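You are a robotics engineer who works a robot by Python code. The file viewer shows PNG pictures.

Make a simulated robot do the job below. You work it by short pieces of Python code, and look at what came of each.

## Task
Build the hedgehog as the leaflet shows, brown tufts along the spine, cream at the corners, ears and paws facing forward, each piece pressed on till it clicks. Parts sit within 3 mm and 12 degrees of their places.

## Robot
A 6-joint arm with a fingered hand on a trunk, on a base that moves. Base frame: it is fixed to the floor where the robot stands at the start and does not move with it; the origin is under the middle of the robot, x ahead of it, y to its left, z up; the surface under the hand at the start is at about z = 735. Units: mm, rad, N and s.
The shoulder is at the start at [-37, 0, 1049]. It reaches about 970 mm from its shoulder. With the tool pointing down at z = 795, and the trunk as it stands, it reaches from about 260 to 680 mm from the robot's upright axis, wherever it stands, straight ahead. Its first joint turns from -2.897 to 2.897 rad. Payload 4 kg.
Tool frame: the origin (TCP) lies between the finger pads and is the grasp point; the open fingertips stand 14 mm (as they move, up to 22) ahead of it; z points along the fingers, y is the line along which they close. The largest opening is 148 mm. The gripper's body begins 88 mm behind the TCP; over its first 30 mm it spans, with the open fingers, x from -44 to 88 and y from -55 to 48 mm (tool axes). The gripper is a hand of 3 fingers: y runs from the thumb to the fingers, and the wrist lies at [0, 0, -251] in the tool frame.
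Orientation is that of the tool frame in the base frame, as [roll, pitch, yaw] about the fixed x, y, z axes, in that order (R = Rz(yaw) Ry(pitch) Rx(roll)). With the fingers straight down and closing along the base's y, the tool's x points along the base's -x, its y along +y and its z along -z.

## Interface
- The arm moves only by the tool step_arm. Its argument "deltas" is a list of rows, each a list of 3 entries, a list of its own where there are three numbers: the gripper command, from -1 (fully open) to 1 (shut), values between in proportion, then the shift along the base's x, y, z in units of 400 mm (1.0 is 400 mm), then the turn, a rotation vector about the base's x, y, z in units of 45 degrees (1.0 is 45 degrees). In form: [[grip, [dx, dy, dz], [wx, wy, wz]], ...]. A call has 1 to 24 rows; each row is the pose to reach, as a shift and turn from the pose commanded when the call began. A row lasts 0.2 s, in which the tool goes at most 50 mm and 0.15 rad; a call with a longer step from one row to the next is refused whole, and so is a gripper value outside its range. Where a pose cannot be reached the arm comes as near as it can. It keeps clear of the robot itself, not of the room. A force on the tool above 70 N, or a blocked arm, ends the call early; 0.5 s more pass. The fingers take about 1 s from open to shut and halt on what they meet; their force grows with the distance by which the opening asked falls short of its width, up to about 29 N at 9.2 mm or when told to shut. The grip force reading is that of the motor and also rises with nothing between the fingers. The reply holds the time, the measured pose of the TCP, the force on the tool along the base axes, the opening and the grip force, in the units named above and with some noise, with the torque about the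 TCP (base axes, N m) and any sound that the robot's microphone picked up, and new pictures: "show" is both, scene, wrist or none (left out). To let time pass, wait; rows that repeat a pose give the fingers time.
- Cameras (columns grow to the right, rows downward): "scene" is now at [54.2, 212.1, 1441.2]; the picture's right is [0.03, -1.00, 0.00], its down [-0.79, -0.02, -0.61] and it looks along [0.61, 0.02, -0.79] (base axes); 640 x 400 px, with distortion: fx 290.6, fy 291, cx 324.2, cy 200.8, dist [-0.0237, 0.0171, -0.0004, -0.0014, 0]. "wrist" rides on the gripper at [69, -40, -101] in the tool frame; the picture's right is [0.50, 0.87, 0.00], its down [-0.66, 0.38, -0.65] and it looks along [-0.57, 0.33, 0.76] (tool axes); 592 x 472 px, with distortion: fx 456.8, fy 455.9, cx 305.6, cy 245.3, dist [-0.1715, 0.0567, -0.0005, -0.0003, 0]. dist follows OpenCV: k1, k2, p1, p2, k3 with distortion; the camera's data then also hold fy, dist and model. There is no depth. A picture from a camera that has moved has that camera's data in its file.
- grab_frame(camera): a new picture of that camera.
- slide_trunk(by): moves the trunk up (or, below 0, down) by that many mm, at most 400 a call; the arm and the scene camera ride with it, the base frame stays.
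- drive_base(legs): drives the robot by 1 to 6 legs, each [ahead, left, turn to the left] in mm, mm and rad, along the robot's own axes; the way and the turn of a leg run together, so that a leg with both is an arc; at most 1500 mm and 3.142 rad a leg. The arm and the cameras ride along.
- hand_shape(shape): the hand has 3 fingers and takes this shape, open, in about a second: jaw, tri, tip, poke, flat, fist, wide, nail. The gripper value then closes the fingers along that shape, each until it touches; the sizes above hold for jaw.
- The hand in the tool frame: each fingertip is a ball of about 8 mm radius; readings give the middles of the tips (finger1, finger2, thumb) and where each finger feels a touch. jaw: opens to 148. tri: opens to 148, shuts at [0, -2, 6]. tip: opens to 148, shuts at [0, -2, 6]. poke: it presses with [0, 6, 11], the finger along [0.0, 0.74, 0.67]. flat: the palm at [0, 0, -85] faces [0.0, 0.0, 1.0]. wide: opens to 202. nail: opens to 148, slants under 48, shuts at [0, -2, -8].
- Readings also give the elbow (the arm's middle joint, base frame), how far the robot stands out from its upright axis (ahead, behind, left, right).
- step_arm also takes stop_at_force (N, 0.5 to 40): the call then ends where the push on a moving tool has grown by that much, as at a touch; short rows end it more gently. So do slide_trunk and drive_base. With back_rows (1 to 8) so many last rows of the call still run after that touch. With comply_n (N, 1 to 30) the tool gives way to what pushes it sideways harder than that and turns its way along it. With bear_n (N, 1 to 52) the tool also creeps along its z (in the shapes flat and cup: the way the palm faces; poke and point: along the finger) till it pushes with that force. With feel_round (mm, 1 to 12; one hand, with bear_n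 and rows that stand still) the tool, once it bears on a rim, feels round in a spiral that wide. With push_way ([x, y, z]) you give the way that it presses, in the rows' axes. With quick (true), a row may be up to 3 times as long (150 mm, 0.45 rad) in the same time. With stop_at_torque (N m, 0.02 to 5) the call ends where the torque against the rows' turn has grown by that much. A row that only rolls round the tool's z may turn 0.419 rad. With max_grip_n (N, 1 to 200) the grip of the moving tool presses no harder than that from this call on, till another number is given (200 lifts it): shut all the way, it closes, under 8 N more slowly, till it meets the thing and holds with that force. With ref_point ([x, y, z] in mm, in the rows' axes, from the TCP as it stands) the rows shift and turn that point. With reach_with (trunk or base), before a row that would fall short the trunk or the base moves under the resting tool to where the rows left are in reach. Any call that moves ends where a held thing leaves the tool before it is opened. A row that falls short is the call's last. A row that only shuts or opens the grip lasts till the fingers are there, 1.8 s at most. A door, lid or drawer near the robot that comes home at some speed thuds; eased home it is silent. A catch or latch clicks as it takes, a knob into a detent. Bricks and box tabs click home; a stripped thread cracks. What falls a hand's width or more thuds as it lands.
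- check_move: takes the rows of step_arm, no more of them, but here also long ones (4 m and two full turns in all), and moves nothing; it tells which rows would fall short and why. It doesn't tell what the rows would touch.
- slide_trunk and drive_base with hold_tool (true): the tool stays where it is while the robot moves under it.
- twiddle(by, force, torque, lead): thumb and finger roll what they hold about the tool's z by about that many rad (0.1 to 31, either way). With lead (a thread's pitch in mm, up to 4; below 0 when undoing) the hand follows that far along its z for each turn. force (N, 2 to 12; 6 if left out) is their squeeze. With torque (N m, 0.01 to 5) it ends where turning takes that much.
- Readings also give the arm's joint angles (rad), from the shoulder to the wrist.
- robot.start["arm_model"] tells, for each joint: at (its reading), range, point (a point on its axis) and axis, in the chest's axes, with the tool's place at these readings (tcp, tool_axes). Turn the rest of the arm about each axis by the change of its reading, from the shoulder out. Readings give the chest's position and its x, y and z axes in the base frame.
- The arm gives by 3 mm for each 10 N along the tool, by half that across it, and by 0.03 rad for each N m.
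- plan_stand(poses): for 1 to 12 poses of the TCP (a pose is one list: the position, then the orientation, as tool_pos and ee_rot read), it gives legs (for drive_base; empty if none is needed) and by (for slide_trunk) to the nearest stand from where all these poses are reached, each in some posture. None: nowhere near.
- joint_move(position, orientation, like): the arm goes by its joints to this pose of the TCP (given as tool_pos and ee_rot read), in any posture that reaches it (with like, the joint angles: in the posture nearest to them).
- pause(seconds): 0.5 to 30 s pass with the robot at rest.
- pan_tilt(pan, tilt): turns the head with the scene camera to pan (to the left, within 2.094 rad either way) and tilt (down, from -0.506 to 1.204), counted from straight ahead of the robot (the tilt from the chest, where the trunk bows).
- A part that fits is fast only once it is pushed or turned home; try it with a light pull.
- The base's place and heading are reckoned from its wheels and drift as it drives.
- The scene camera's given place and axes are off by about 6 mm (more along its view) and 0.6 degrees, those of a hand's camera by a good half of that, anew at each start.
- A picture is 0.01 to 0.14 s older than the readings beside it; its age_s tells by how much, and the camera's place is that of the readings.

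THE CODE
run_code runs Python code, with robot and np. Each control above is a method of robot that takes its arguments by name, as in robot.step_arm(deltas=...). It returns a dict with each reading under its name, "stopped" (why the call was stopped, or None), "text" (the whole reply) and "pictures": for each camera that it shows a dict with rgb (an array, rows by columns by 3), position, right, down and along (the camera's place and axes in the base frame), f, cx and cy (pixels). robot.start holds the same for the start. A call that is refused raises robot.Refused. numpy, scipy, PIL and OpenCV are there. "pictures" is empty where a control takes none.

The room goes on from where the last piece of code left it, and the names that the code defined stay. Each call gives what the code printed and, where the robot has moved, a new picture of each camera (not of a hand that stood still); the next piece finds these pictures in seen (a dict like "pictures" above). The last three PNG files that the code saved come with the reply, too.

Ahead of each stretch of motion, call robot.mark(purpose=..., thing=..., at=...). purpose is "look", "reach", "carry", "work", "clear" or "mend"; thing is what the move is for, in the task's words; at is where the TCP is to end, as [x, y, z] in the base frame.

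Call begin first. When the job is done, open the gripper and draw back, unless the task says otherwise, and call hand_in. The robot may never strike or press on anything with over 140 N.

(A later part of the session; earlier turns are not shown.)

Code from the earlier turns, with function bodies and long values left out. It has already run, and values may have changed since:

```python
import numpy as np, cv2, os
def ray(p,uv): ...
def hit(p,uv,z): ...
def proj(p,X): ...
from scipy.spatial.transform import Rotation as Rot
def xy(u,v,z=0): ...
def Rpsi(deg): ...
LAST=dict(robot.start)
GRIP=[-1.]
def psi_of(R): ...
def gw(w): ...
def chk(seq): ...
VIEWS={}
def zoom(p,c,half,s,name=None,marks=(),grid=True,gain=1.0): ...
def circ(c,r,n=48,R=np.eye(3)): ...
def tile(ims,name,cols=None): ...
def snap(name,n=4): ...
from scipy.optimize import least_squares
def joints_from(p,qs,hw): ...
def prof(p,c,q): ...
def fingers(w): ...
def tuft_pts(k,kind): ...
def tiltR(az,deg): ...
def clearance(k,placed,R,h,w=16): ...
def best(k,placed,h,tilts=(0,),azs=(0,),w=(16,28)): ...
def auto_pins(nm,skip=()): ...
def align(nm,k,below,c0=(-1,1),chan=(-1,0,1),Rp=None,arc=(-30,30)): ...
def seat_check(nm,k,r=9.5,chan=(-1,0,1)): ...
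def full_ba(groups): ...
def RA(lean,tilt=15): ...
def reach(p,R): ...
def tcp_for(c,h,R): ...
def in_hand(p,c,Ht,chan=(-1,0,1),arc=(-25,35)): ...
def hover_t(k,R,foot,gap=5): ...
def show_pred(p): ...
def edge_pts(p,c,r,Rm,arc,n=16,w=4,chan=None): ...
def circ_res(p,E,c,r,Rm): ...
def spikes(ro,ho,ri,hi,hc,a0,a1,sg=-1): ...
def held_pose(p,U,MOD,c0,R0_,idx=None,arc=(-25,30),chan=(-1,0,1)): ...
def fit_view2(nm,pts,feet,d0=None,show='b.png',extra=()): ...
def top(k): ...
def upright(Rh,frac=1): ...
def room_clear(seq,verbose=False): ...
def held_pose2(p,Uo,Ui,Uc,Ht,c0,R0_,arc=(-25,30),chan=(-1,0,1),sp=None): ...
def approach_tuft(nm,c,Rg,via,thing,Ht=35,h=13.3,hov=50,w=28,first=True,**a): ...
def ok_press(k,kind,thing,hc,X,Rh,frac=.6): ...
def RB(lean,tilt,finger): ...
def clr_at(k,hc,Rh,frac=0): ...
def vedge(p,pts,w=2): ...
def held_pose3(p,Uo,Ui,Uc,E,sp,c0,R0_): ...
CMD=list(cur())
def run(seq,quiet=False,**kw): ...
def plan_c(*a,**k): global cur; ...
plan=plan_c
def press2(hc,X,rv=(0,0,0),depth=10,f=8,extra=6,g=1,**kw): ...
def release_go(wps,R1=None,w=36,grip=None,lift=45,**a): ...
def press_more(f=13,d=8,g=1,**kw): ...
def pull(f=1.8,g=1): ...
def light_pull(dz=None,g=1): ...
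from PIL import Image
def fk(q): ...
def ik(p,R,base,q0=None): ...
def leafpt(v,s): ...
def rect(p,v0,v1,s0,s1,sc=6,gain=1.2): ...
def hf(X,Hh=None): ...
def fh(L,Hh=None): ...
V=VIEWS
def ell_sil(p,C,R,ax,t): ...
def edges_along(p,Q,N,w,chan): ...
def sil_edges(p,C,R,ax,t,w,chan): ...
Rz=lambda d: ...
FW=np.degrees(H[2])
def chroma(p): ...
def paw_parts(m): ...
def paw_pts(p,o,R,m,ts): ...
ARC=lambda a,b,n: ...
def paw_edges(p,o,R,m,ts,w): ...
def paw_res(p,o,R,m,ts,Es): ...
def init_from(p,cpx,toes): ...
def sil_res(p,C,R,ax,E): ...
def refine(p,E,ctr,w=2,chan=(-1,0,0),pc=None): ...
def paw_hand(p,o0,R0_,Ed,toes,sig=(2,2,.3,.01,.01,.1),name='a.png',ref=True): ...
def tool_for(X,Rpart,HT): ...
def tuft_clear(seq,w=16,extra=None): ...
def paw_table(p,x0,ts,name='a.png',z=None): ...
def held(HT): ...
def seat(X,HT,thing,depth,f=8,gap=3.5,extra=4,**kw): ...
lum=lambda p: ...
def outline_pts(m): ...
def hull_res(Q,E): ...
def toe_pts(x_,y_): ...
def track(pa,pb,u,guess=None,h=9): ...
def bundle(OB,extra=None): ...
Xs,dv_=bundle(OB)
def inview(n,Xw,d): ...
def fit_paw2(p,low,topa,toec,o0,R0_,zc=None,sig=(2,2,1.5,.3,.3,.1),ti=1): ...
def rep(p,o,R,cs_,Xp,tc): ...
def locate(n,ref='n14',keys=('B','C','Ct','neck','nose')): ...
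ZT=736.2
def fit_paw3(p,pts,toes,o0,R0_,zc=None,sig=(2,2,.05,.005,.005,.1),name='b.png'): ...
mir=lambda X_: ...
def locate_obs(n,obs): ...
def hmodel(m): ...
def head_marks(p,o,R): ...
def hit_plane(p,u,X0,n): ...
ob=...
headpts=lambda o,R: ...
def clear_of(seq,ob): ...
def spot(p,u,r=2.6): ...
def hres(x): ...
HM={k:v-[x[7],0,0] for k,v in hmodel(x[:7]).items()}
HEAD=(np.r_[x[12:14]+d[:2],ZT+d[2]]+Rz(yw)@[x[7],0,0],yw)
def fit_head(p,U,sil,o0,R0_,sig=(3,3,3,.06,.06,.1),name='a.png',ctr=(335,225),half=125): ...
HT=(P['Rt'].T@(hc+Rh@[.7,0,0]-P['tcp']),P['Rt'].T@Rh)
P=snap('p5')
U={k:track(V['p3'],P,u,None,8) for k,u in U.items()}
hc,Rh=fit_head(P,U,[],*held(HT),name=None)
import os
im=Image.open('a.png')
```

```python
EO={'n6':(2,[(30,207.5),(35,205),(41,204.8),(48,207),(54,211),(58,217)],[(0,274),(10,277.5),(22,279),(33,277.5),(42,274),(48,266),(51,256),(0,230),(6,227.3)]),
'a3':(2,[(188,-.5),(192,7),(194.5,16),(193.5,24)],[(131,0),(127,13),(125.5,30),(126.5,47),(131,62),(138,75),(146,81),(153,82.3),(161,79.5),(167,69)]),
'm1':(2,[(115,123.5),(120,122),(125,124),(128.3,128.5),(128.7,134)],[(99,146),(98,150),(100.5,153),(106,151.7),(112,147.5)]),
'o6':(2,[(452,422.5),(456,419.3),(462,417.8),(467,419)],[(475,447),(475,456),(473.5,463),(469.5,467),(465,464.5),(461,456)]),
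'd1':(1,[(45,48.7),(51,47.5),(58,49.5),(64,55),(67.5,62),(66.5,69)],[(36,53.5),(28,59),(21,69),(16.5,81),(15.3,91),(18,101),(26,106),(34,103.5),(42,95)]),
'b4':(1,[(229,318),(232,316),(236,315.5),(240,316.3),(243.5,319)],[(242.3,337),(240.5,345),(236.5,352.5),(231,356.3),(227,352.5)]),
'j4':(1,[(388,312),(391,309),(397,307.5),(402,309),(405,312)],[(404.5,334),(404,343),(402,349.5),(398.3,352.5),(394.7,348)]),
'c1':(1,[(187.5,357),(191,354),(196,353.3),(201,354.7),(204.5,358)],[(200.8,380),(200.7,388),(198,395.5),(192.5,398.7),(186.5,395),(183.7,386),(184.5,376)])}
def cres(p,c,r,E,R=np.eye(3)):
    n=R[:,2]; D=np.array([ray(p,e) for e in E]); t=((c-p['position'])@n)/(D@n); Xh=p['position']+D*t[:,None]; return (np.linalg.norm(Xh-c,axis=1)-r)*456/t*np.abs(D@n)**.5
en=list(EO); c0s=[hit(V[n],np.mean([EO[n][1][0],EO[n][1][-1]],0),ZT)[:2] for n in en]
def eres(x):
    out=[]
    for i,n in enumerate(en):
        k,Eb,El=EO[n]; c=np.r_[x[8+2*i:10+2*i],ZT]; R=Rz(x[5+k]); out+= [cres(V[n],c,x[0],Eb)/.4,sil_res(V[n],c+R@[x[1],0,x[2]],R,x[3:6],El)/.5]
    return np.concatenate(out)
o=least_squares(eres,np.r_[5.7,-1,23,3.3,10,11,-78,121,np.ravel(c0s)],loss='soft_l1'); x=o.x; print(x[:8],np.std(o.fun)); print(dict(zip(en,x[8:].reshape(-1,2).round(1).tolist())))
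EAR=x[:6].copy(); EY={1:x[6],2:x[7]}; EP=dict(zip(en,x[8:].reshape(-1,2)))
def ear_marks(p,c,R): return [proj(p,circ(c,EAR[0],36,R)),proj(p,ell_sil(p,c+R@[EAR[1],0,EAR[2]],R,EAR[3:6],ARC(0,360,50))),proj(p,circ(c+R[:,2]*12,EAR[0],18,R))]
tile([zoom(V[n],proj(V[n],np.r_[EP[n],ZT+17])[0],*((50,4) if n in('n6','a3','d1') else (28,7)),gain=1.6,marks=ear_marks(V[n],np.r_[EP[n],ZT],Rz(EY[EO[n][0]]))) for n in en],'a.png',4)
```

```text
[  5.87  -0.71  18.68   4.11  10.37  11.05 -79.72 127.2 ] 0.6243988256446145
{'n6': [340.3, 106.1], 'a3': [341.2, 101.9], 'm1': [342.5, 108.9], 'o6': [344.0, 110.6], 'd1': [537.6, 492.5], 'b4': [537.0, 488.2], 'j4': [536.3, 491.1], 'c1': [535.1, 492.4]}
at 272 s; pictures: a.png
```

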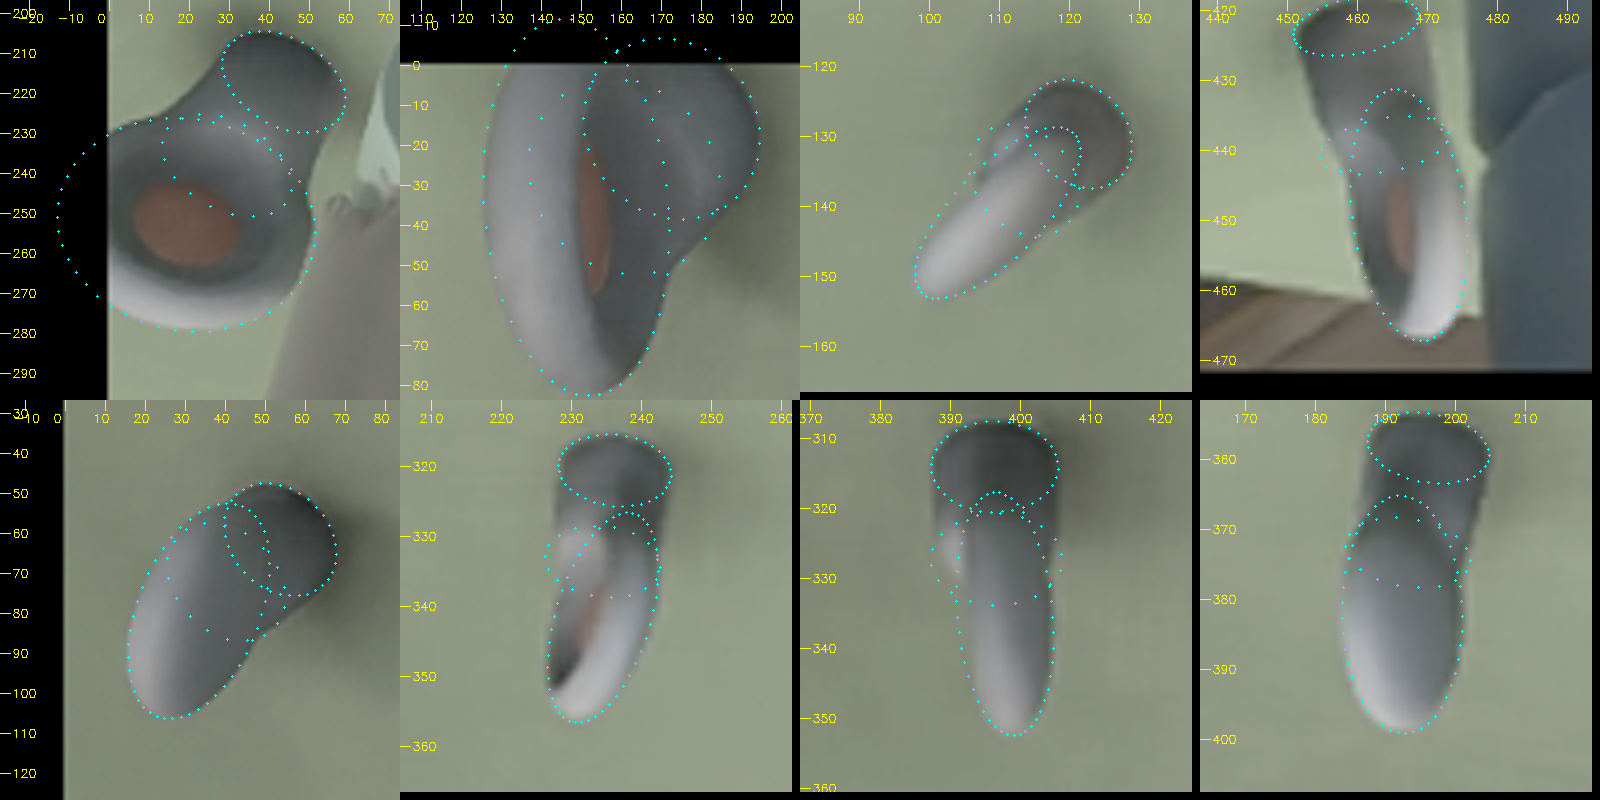

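```python
p=V['p2']; o2,R2=fit_head(p,dict(eL=(302.5,178.3),eR=(238.3,283.5),iL=(364,249.2),iR=(310.6,315.8),n=(430.5,330.5)),[],HEAD[0]+[-2,-1,1],Rz(HEAD[1]),name=None)
PADZ={}
for k,r_,E in(('iL',6.6,[(392.5,241),(391,249),(386,257),(380,262),(388,227),(380,220.5),(346,246),(351,255),(360,262.5),(344,236)]),('eL',7.3,[(311,147),(320,149),(328,155),(300,150),(287,173),(293,187),(303,195),(315,199),(325,198.5)]),('n',6.6,[(457.5,319),(455,329),(447,335.5),(437,337.5),(452,306),(408,311),(407,322)])):
    s=least_squares(lambda y:cres(p,o2+R2@(HM[k]-[0,0,y[0]]),y[1],E,R2),[7,r_],loss='soft_l1'); print(k,s.x,np.std(s.fun).round(2)); PADZ[k[0]]=s.x[0]
zoom(p,(365,240),105,5,'a.png',gain=1.8,marks=[proj(p,circ(o2+R2@(HM[k]-[0,0,PADZ[k[0]]]),r_,40,R2)) for k,r_ in(('iL',6.6),('eL',7.3),('n',6.6),('iL',1.5),('n',1.8))]+[proj(p,o2+R2@(HM['eL']+[a,b,-PADZ['e']])) for a in(-2.2,2.2) for b in(-2.2,2.2)])
HSo=fh((110.7,0.2,776.3)); HSR=Rz(FW)
hp=headpts(HSo,HSR)
def fing(tips):
    Pf,Rad=fingers(16); Pf=Pf.copy()
    for n,(t,nom) in enumerate(zip(tips,((0,-16),(13.9,8),(-13.9,8)))): Pf[24*n:24*n+16,:2]+=np.linspace(1,.5,16)[:,None]*(np.array(t)-nom)
    Rad=Rad.copy(); Rad[[0,24,48]]=9.5; return Pf,Rad
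def clr2(tcp,R,tips,ob):
    Pf,Rad=fing(tips); Dm=np.linalg.norm((tcp+Pf@R.T)[:,None]-ob[None],axis=2)-Rad[:,None]; return round(float(Dm.min()),1)
for side,psi in((1,FW+180-270),(-1,FW-270+360)):
  for h in(20,22,24):
    row=[]
    for tl in(0,8,15):
        R=tiltR(FW+90*side,tl)@Rpsi(psi); b_=HSo+HSR@(HM['eL' if side>0 else 'eR']-[0,0,PADZ['e']]); tcp=b_+[0,0,h]+HSR@[-.7,0,0]-R@[0,-3.5,6]
        row.append([clr2(tcp,R,t,o_) for t in(((0,-14),(9,5.2),(-9,5.2)),((0,-20),(17.3,10),(-17.3,10))) for o_ in(hp,ob)])
    print(side,h,row)
```

```text
head [468.67  81.05 737.99] tool [ 0.94  8.54 21.82] centre [ 1.27 -0.3   3.57] axis [ 0.008 -0.013  1.   ] yaw -135.7 res [[-0.1, -0.1], [-0.0, -0.0], [0.1, 0.0], [0.4, 0.0], [-0.2, 0.0]]
iL [4.57 6.34] 1.12
eL [5.17 6.53] 1.55
n [6.33 7.01] 1.33
1 20 [[0.8, 10.8, 0.6, 8.5], [2.0, 13.8, 3.0, 10.9], [3.1, 12.6, 5.1, 9.7]]
1 22 [[2.7, 11.8, 2.6, 9.5], [4.0, 14.6, 5.0, 12.1], [5.1, 13.9, 7.1, 11.0]]
1 24 [[4.7, 12.9, 4.6, 10.4], [6.0, 15.4, 7.0, 13.0], [7.1, 15.2, 9.0, 12.2]]
-1 20 [[2.9, 15.7, 3.6, 14.6], [3.9, 15.3, 5.5, 13.6], [4.9, 15.4, 6.0, 13.2]]
-1 22 [[4.5, 15.9, 5.2, 14.6], [5.7, 15.5, 7.2, 14.0], [6.7, 15.9, 7.8, 13.5]]
-1 24 [[6.3, 16.1, 6.9, 14.7], [7.4, 16.0, 9.0, 14.2], [8.3, 16.3, 9.7, 13.9]]
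at 272 s; pictures: a.png
```

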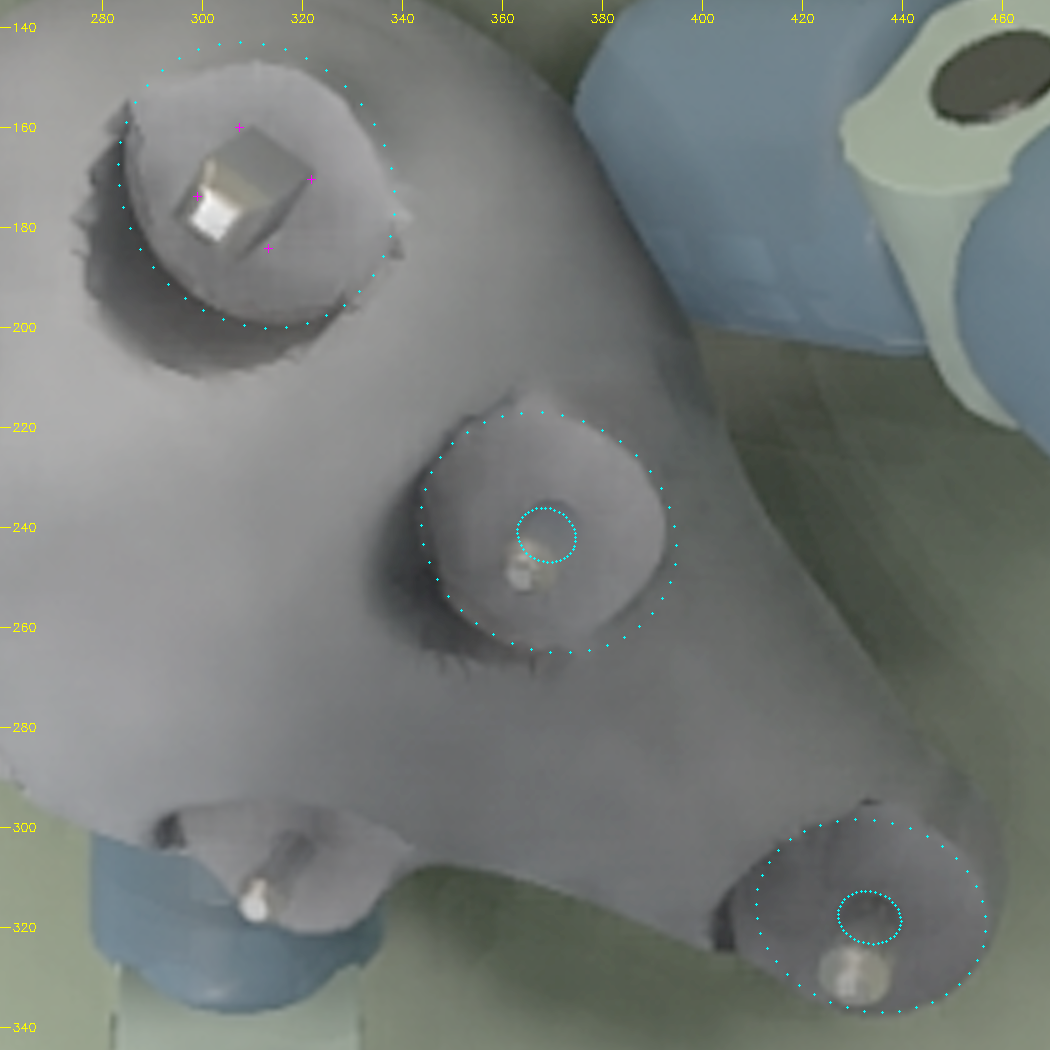

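```python
PADZ={'e':5.3,'i':5.2,'n':6.3}
def ear_grip(c,yaw,side,h=21.5,tl=8):
    R=tiltR(yaw+90*side,tl)@Rpsi(yaw-90 if side>0 else yaw+90); return c+Rz(yaw)@[-.7,0,h]-R@[0,-3,6],R
e1=np.array([535.5,494.5,ZT]); y1=EY[1]; g,Rg=ear_grip(e1,y1,1); hv=g+[0,0,40]
p0,Ra=CMD[0].copy(),CMD[1].copy()
g0=GRIP[0]; GRIP[0]=gw(60)
seq=[(gw(60),p0,Ra)]+plan([p0-62*Ra[:,2],xy(195,85,895),np.r_[hv[:2]-[15,25],860],hv],Rg,gw(27),v=42,round_=45,rot_span=(.25,.85),grip_span=(.35,.85)); GRIP[0]=g0
hp=headpts(HSo,HSR); tc=clear_of(seq,ob); hcl=clear_of(seq,hp); print(tc,hcl); cl=room_clear(seq); t=chk(seq); print(ik(g,Rg,LAST['robot x, y, heading']))
assert min(tc)>=4 and min(hcl)>=1 and cl>20 and 'fall short' not in t
robot.mark(purpose='reach',thing='ear',at=list(g)); r=run(seq)
P=snap('q1'); zoom(P,proj(P,e1+[0,0,15])[0],60,7,'a.png',gain=1.5,marks=ear_marks(P,e1,Rz(y1)))
```

```text
[4, 8, 19, 27, 39, 33, 27, 42, 63, 79, 84, 87] [2, 2, 13, 30, 42, 58, 80, 107, 140, 162, 168, 169]
{'fingers-leaf': 13, 'hand-leaf': 30, 'cam-leaf': 35, 'fore-leaf': 60}
12 rows; every row is in reach
(array([-0.22,  0.83,  0.  ,  1.31, -0.  ,  0.96,  1.85]), 0.0)
Traceback (most recent call last):
  File "code175", line 9, in <module>
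    assert min(tc)>=4 and min(hcl)>=1 and cl>20 and 'fall short' not in t
           ^^^^^^^^^^^^^^^^^^^^^^^^^^^^^^^^^^^^^^^^^^^^^^^^^^^^^^^^^^^^^^
AssertionError
at 272 s; pictures: scene, wrist
```

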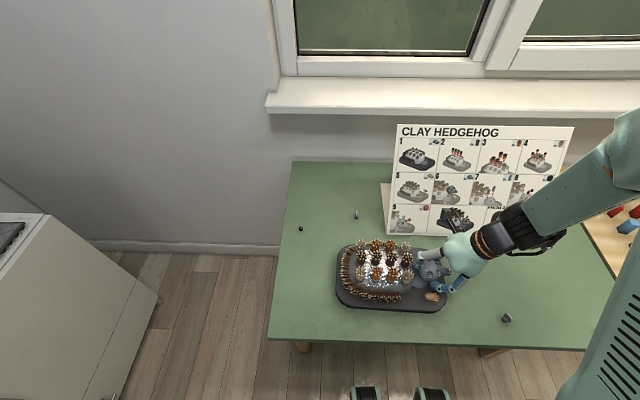

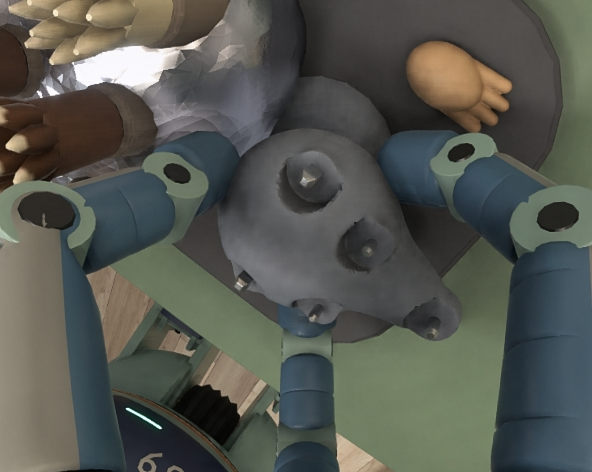

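```python
g0=GRIP[0]; GRIP[0]=gw(60)
seq=[(gw(60),p0,Ra)]+plan([p0-62*Ra[:,2],xy(180,85,900),xy(270,228,885),hv+[0,0,30],hv],Rg,gw(27),v=42,round_=45,rot_span=(.25,.85),grip_span=(.3,.75)); GRIP[0]=g0
tc=clear_of(seq,ob); hcl=clear_of(seq,hp); print(tc,hcl); cl=room_clear(seq); t=chk(seq)
assert min(tc)>=4 and min(hcl)>=1 and cl>20 and 'fall short' not in t
robot.mark(purpose='reach',thing='ear',at=list(g)); r=run(seq)
P=snap('q1'); zoom(P,proj(P,e1+[0,0,15])[0],60,7,'a.png',gain=1.5,marks=ear_marks(P,e1,Rz(y1)))
```

```text
[4, 8, 19, 27, 39, 30, 27, 27, 42, 62, 84, 87, 87] [2, 2, 13, 31, 46, 60, 81, 110, 139, 161, 173, 172, 169]
{'fingers-leaf': 43, 'hand-leaf': 31, 'cam-leaf': 72, 'fore-leaf': 60}
13 rows; every row is in reach
275.7 | [537.0, 494.1, 802.6] | wrist_for [0.8, -0.5, 0.0] | moment [-0.01, -0.04, -0.03] | gripper_w 28.0 | finger_fo 0.0 | fingertip [[17.4, 11.0, 5.9], [-16.7, 10.3, 5.1], [-0.3, -21.1, 6.1]] | joint ang [-0.229, 0.768, 0.0, 1.307, -0.002, 1.023, 1.857] | psi -169.8 z [-0.133 -0.026 -0.991]
   >> None ["joints allow a turn about the tool's z of: [1.047, -4.712]", 'stops so far: 1']
   e [ 0.27  1.71 -1.04]
at 276 s; pictures: scene, wrist, a.png
```

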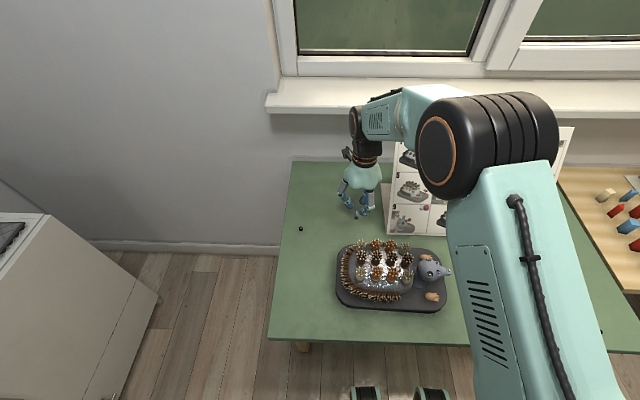

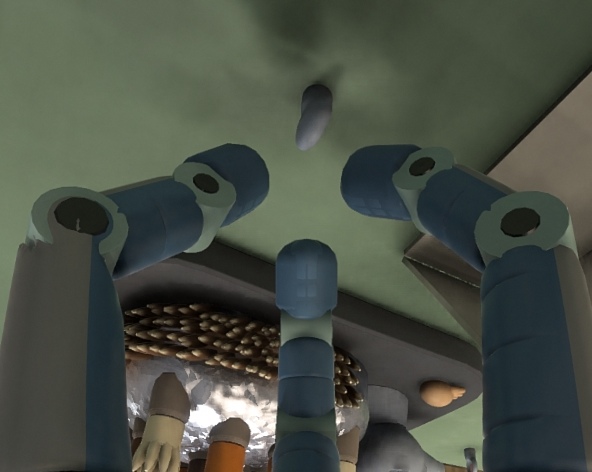

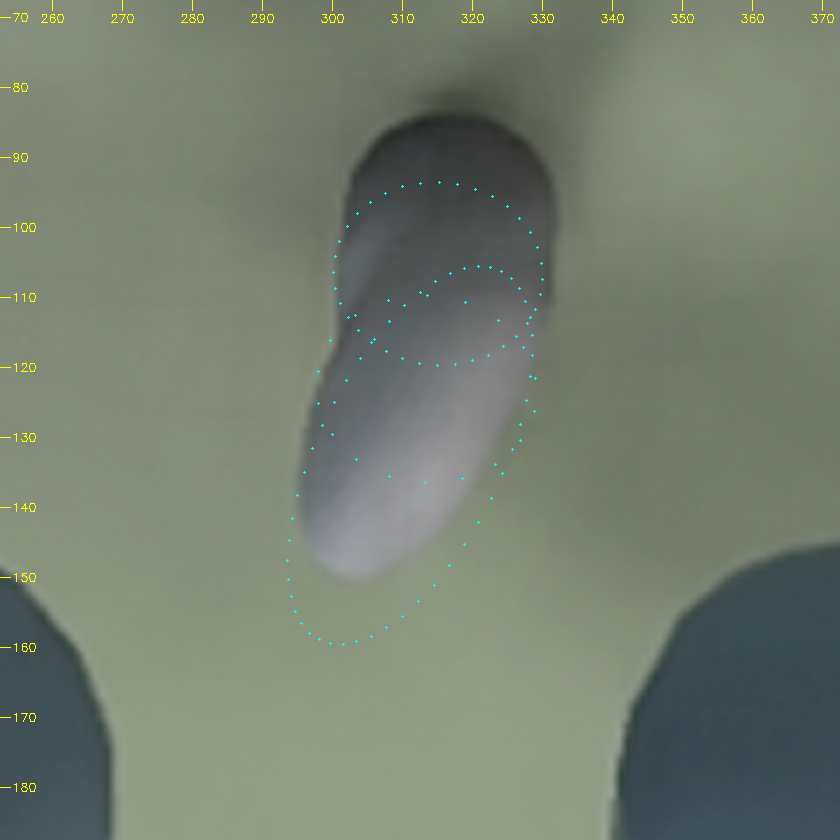

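```python
def fit_ear(p,Eb,El,c0,R0_,sig=(5,5,.01,.001,.001,.2),name='b.png',ref=True,half=55):
    if ref:
        Eb=refine(p,Eb,proj(p,c0)[0],2,None,pc=p) if len(Eb) else Eb; El=refine(p,El,proj(p,c0+R0_@[EAR[1],0,EAR[2]])[0],2,None,pc=p)
    L=np.array([EAR[1],0,EAR[2]])
    def pose(y): R=Rot.from_rotvec(y[3:]).as_matrix()@R0_; return c0+y[:3]+R0_@L-R@L,R
    def res(y):
        c,R=pose(y); return np.r_[cres(p,c,EAR[0],Eb,R)/.3 if len(Eb) else [],sil_res(p,c+R@L,R,EAR[3:6],El)/.5,y/np.array(sig)]
    s=least_squares(res,np.zeros(6),x_scale=[1,1,1,.05,.05,.05],loss='soft_l1' if sig[2]>.1 else 'linear'); c,R=pose(s.x)
    print('ear',c,'tool',p['Rt'].T@(c-p['tcp']),'leaf in tool',p['Rt'].T@(c+R@L-p['tcp']),'axis',np.array2string(R[:,2],precision=3),'yaw %.1f'%np.degrees(np.arctan2(R[1,0],R[0,0])),'rms %.2f'%np.std(s.fun))
    if name: zoom(p,proj(p,c+R@[0,0,14])[0],half,7,name,gain=1.7,marks=ear_marks(p,c,R)+[[e] for e in Eb]+[[e] for e in El])
    return c,R
c,R=fit_ear(P,[(303.5,92),(306,87.5),(311,84.5),(317,83.5),(323,84.7),(328,88),(331,93)],[(298.7,121),(296.3,129),(295.3,138),(296,145),(299,149),(303.5,150.3),(309,148.5),(315,143.5)],hit(P,(317,97),ZT),Rz(y1))
e1=c; y1=np.degrees(np.arctan2(R[1,0],R[0,0])); y1=.5*(y1+EY[1])
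g,Rg=ear_grip(e1,y1,1); e=(np.array(LAST['tool_pos'])-CMD[0])*.5
robot.mark(purpose='reach',thing='ear',at=list(g))
r=run(plan([g-e+[0,0,20],g-e],Rg,None,v=20,round_=12,rot_span=(0,.6))); print(np.array(r['tool_pos'])-g)
P=snap('q2'); zoom(P,(305,205),60,7,'a.png',gain=1.5,marks=ear_marks(P,e1,Rz(y1)))
```

```text
ear [539.27 496.71 736.2 ] tool [13.38 -2.49 64.69] leaf in tool [10.85 -3.18 46.18] axis [0. 0. 1.] yaw -81.0 rms 0.42
276.6 | [540.5, 493.4, 763.4] | wrist_for [-0.8, 0.7, 0.2] | moment [0.0, 0.01, -0.02] | gripper_w 28.0 | finger_fo 0.0 | fingertip [[19.0, 10.8, 5.6], [-18.4, 10.9, 4.7], [0.1, -22.1, 6.2]] | joint ang [-0.223, 0.841, 0.0, 1.283, 0.0, 0.972, 1.859] | psi -170.3 z [-0.134 -0.025 -0.991]
   >> None ["joints allow a turn about the tool's z of: [1.047, -4.887]", 'stops so far: 1']
   e [ 0.16 -0.33 -0.76]
[ 0.02 -1.19 -0.24]
at 277 s; pictures: scene, wrist, b.png, a.png
```

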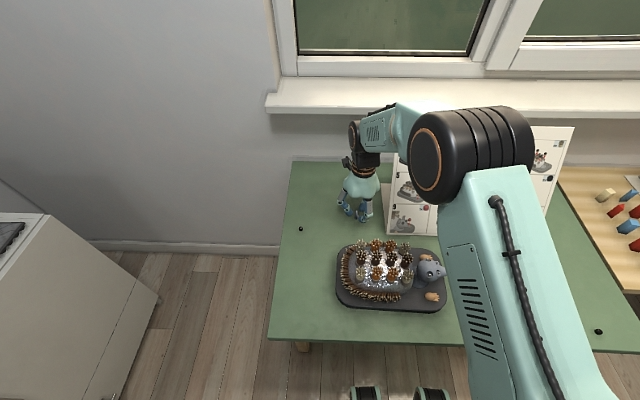

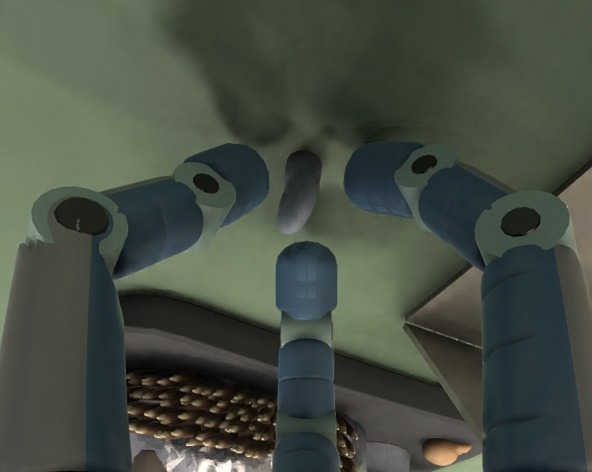

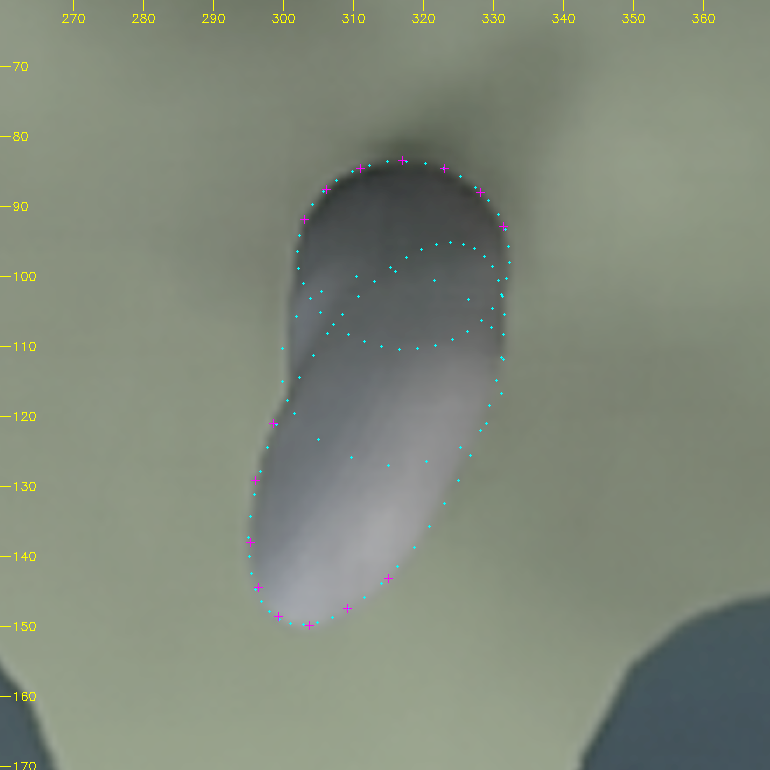

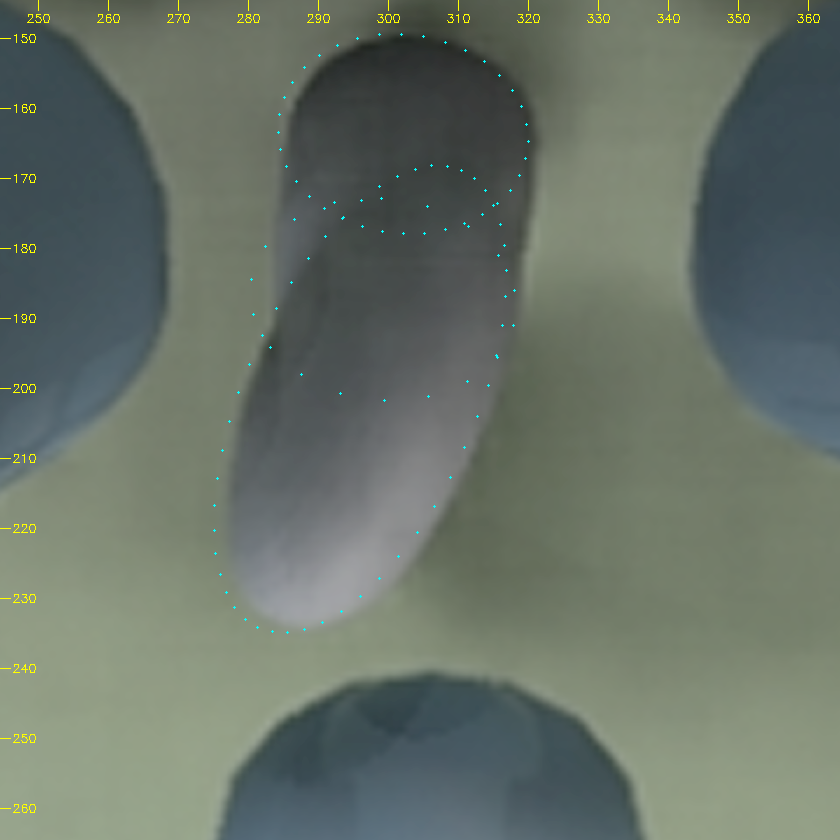

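```python
d=CMD[1]@[0,-1.3,0]
r=run([(GRIP[0],CMD[0]+d,CMD[1]),(1,CMD[0]+d,CMD[1]),(1,CMD[0]+d,CMD[1])],max_grip_n=12)
P=snap('q3'); zoom(P,(302,195),55,8,'a.png',gain=1.9,marks=ear_marks(P,e1,Rz(y1)))
```

```text
278.2 | [539.7, 495.4, 762.4] | wrist_for [0.0, -0.3, 1.2] | moment [-0.02, 0.03, -0.01] | gripper_w 6.9 | finger_fo 9.9 | fingertip [[6.2, 5.5, 5.0], [-6.8, 6.5, 5.2], [0.3, -12.0, 5.4]] | joint ang [-0.227, 0.841, 0.0, 1.283, 0.0, 0.972, 1.862] | psi -170.3 z [-0.135 -0.023 -0.991]
   >> None ['mean force: [0.25, -0.04, 0.17]', 'touch: [[4.2, 1.0, 6.7], [-6.4, 1.4, 7.5], [-1.3, -5.4, 5.4]]', "joints allow a turn about the tool's z of: [1.047, -4.887]", 'stops so far: 1']
   e [-0.42  0.39 -1.76]
at 278 s; pictures: scene, wrist, a.png
```

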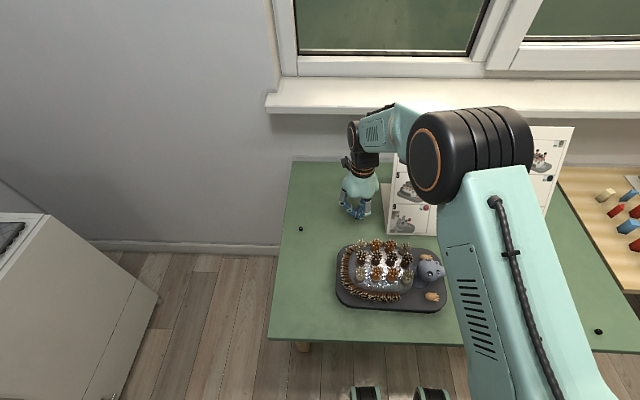

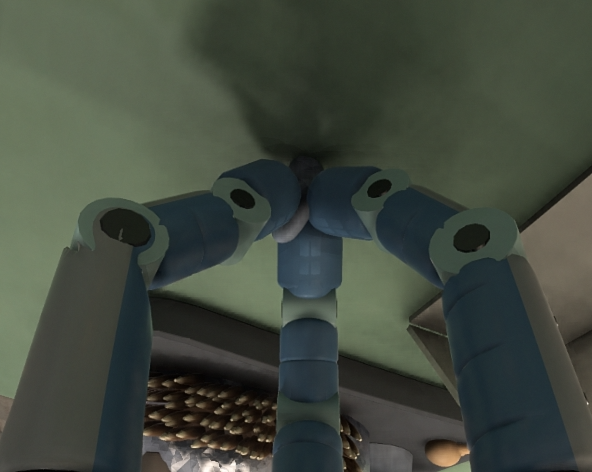

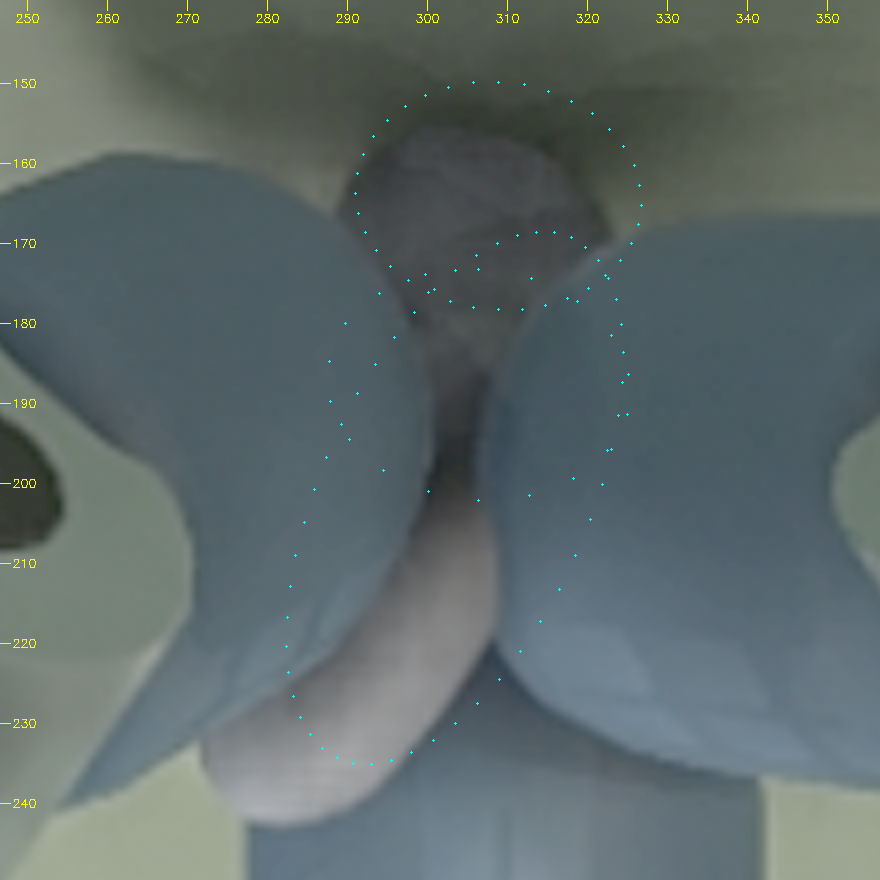

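```python
Eb=[(289.5,165),(292,160.5),(297,156.5),(303,155.5),(309,157),(315,160),(320,164),(322.5,168)]; El=[(271.7,234),(273,238),(277,241.7),(282,243),(288,241.7),(294,237.5),(300,231),(305,224)]
for sz in(.15,1.5):
    c,R=fit_ear(P,Eb,El,e1+[-2,0,.7],Rz(y1),sig=(3,3,sz,.2,.2,.15),half=55)
    print([(R.T@(P['tcp']+P['Rt']@t-c)).round(1).tolist() for t in np.array(LAST['touch'])],'axis in tool',P['Rt'].T@R[:,2])
```

```text
ear [537.63 496.43 737.13] tool [ 3.42 -1.69 25.71] leaf in tool [-1.5  -3.37  7.76] axis [-0.141  0.028  0.99 ] yaw -85.2 rms 0.82
[[3.2, 6.1, 17.9], [4.5, -4.2, 20.0], [-2.7, 0.7, 21.0]] axis in tool [-0.27 -0.05 -0.96]
ear [537.83 496.57 737.53] tool [ 3.59 -1.8  25.28] leaf in tool [-1.15 -3.53  7.29] axis [-0.131  0.032  0.991] yaw -85.0 rms 0.82
[[3.3, 5.7, 17.6], [4.7, -4.7, 19.6], [-2.5, 0.2, 20.6]] axis in tool [-0.26 -0.05 -0.96]
at 278 s; pictures: b.png
```

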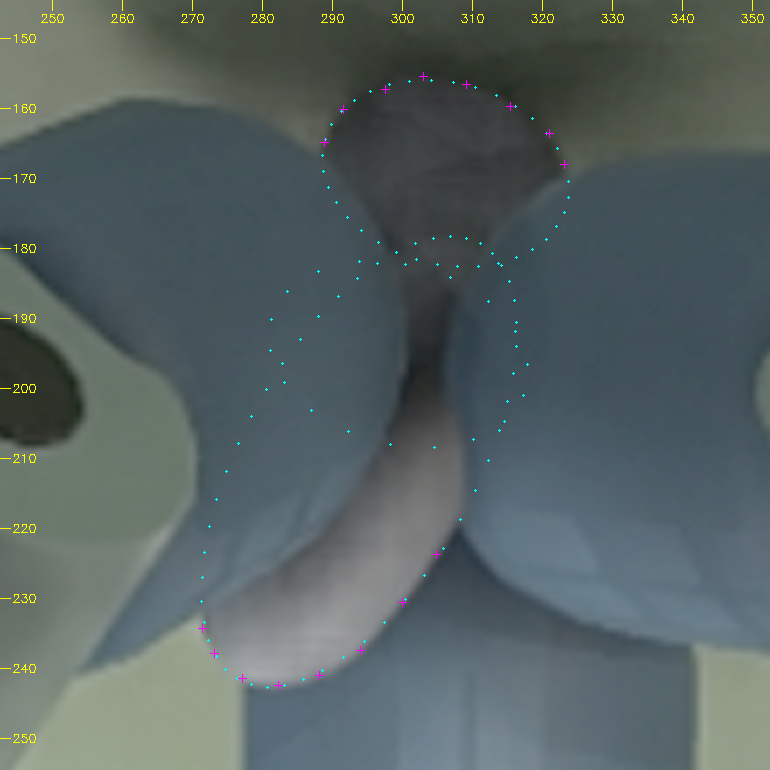

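```python
c,R=fit_ear(P,Eb,El,e1+[-2,0,.7],Rz(y1),sig=(3,3,.15,.1,.1,.06),name=None); Rh=Rot.from_rotvec(upright(R,.15)).as_matrix()@R
HT=(P['Rt'].T@(c-P['tcp']),P['Rt'].T@Rh)
EL=HSo+HSR@HM['eL']; tg,Rp=tool_for(EL+[0,0,12],Rz(FW),HT); print(tg,psi_of(Rp),Rp[:,2],ik(tg,Rp,LAST['robot x, y, heading']))
seq=plan([CMD[0]+[0,0,95],xy(255,235,905),xy(160,100,912),tg+[0,0,35],tg],Rp,None,v=42,round_=45,rot_span=(.45,.9))
hz=[s[1]+s[2]@HT[0] for s in seq]; print([int(np.linalg.norm(np.vstack([ob,hp])-h_,axis=1).min()) for h_ in hz])
seq_=[(gw(16),a,b) for _,a,b in seq]; tc=clear_of(seq_,ob); print(tc); cl=room_clear(seq_); t=chk(seq)
assert cl>20 and min(tc)>=8 and 'fall short' not in t
robot.mark(purpose='carry',thing='ear',at=list(tg)); r=run(seq)
P=snap('q4'); c,R=held(HT)
zoom(P,(302,180),70,7,'a.png',gain=1.6,marks=ear_marks(P,c,R)+[proj(P,HSo+HSR@v) for v in HM.values()])
```

```text
ear [537.62 496.43 737.13] tool [ 3.42 -1.69 25.71] leaf in tool [-1.51 -3.37  7.76] axis [-0.14   0.028  0.99 ] yaw -84.8 rms 0.89
[412.88 303.51 854.15] -164.70356281445814 [-0.25 -0.02 -0.97] (array([0.06, 0.36, 0.  , 1.95, 0.04, 0.9 , 1.45]), 0.0)
[156, 146, 135, 111, 79, 51, 35, 31, 32, 41, 18, 11]
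[95, 93, 94, 83, 64, 46, 39, 38, 38, 32, 25, 22]
{'fingers-leaf': 49, 'hand-leaf': 30, 'fore-leaf': 49}
12 rows; every row is in reach
281.1 | [412.4, 304.0, 853.1] | wrist_for [-0.8, -0.7, 0.2] | moment [-0.03, 0.01, 0.01] | gripper_w 7.7 | finger_fo 12.0 | fingertip [[5.9, 4.0, 5.1], [-8.3, 4.9, 3.6], [0.1, -12.2, 5.6]] | joint ang [0.054, 0.372, 0.0, 1.944, 0.045, 0.899, 1.457] | psi -164.8 z [-0.25  -0.019 -0.968]
   >> None ['touch: [[5.0, -0.9, 5.7], [-5.8, 0.7, 8.9], [-1.3, -6.1, 6.3]]', "joints allow a turn about the tool's z of: [1.571, -4.363]", 'stops so far: 1']
   e [-0.48  0.49 -1.05]
at 281 s; pictures: scene, wrist, a.png
```

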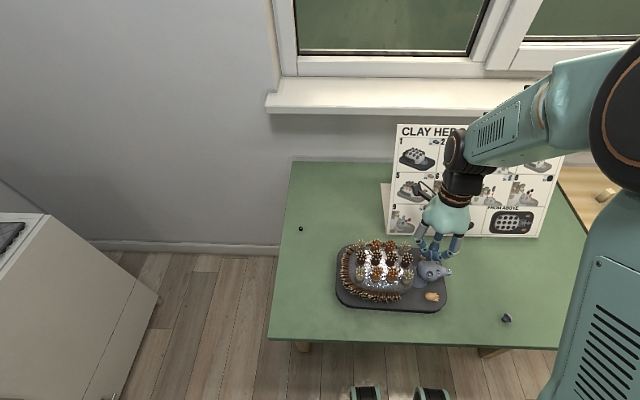

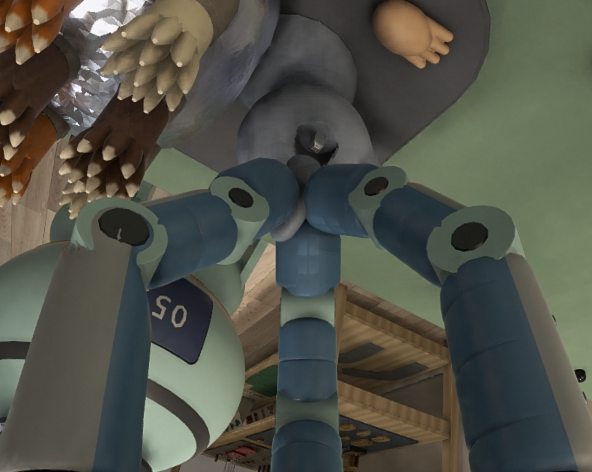

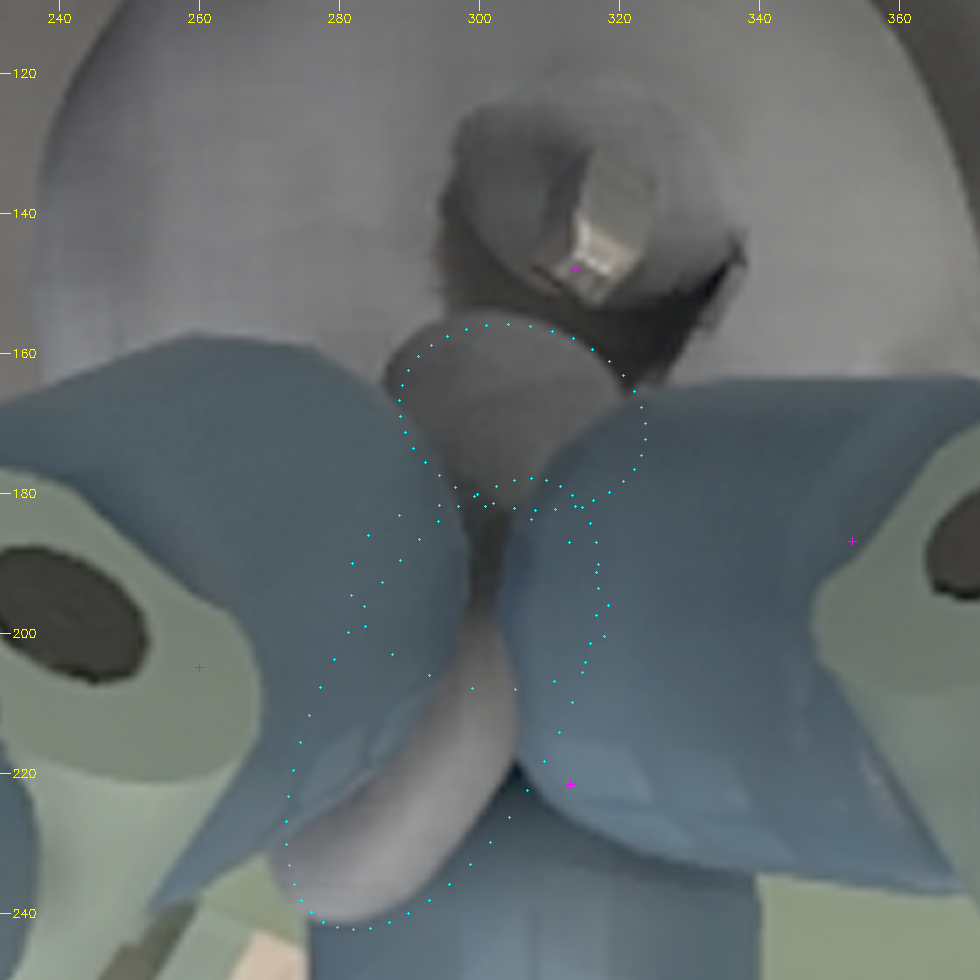

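```python
Eb=[(286.7,164),(288.5,159.5),(293,155.7),(299,153.8),(305,154),(311,156.3),(316,160),(320,164.5)]; El=[(270.3,233),(272,237),(276,240.3),(281,241.3),(287,239.3),(292,234.5),(297,228),(302,221)]
c,R=fit_ear(P,Eb,El,*held(HT),sig=(2,2,.5,.1,.1,.05),half=55)
print([(R.T@(P['tcp']+P['Rt']@t-c)).round(1).tolist() for t in np.array(LAST['touch'])])
def pin_marks(p,X,R,w,wt,L,ch=1.5): return [proj(p,X+R@[a*s,b*s,z]) for s,z in((wt,0),(w,-ch),(w,-L)) for a in(-1,1) for b in(-1,1)]
o_,y_=paw_table(P,np.r_[(Xs['pf']-Rz(FW)@[1,-.6,0])[:2],FW],[ARC(95,150,8)]+[ARC(-45,45,5)]*4,name='c.png',z=756.5); print('paw offset',(o_+Rz(y_)@[1,-.3,0]-Xs['pf'])[:2])
X=hit(P,(314.7,148.8),EL[2]); print(X-EL, X-c)
tile([zoom(P,(315,142),20,15,gain=1.8,marks=pin_marks(P,X,HSR,2.1,1.15,5.3)),zoom(P,(305,130),75,4,gain=1.5,marks=head_marks(P,HSo+X-EL,HSR))],'a.png')
```

```text
ear [407.84 306.71 826.91] tool [ 3.51 -2.76 25.78] leaf in tool [-1.34 -4.24  7.8 ] axis [-0.014 -0.008  1.   ] yaw -78.5 rms 0.46
[[2.3, 6.8, 18.9], [4.5, -4.3, 18.6], [-2.5, 0.3, 20.2]]
paw [442.4  302.25 -80.43] rms 2.58
paw offset [ 2.18 -0.56]
[-0.02 -0.48  0.  ] [  1.35  -1.7  -10.41]
at 281 s; pictures: b.png, c.png, a.png
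```

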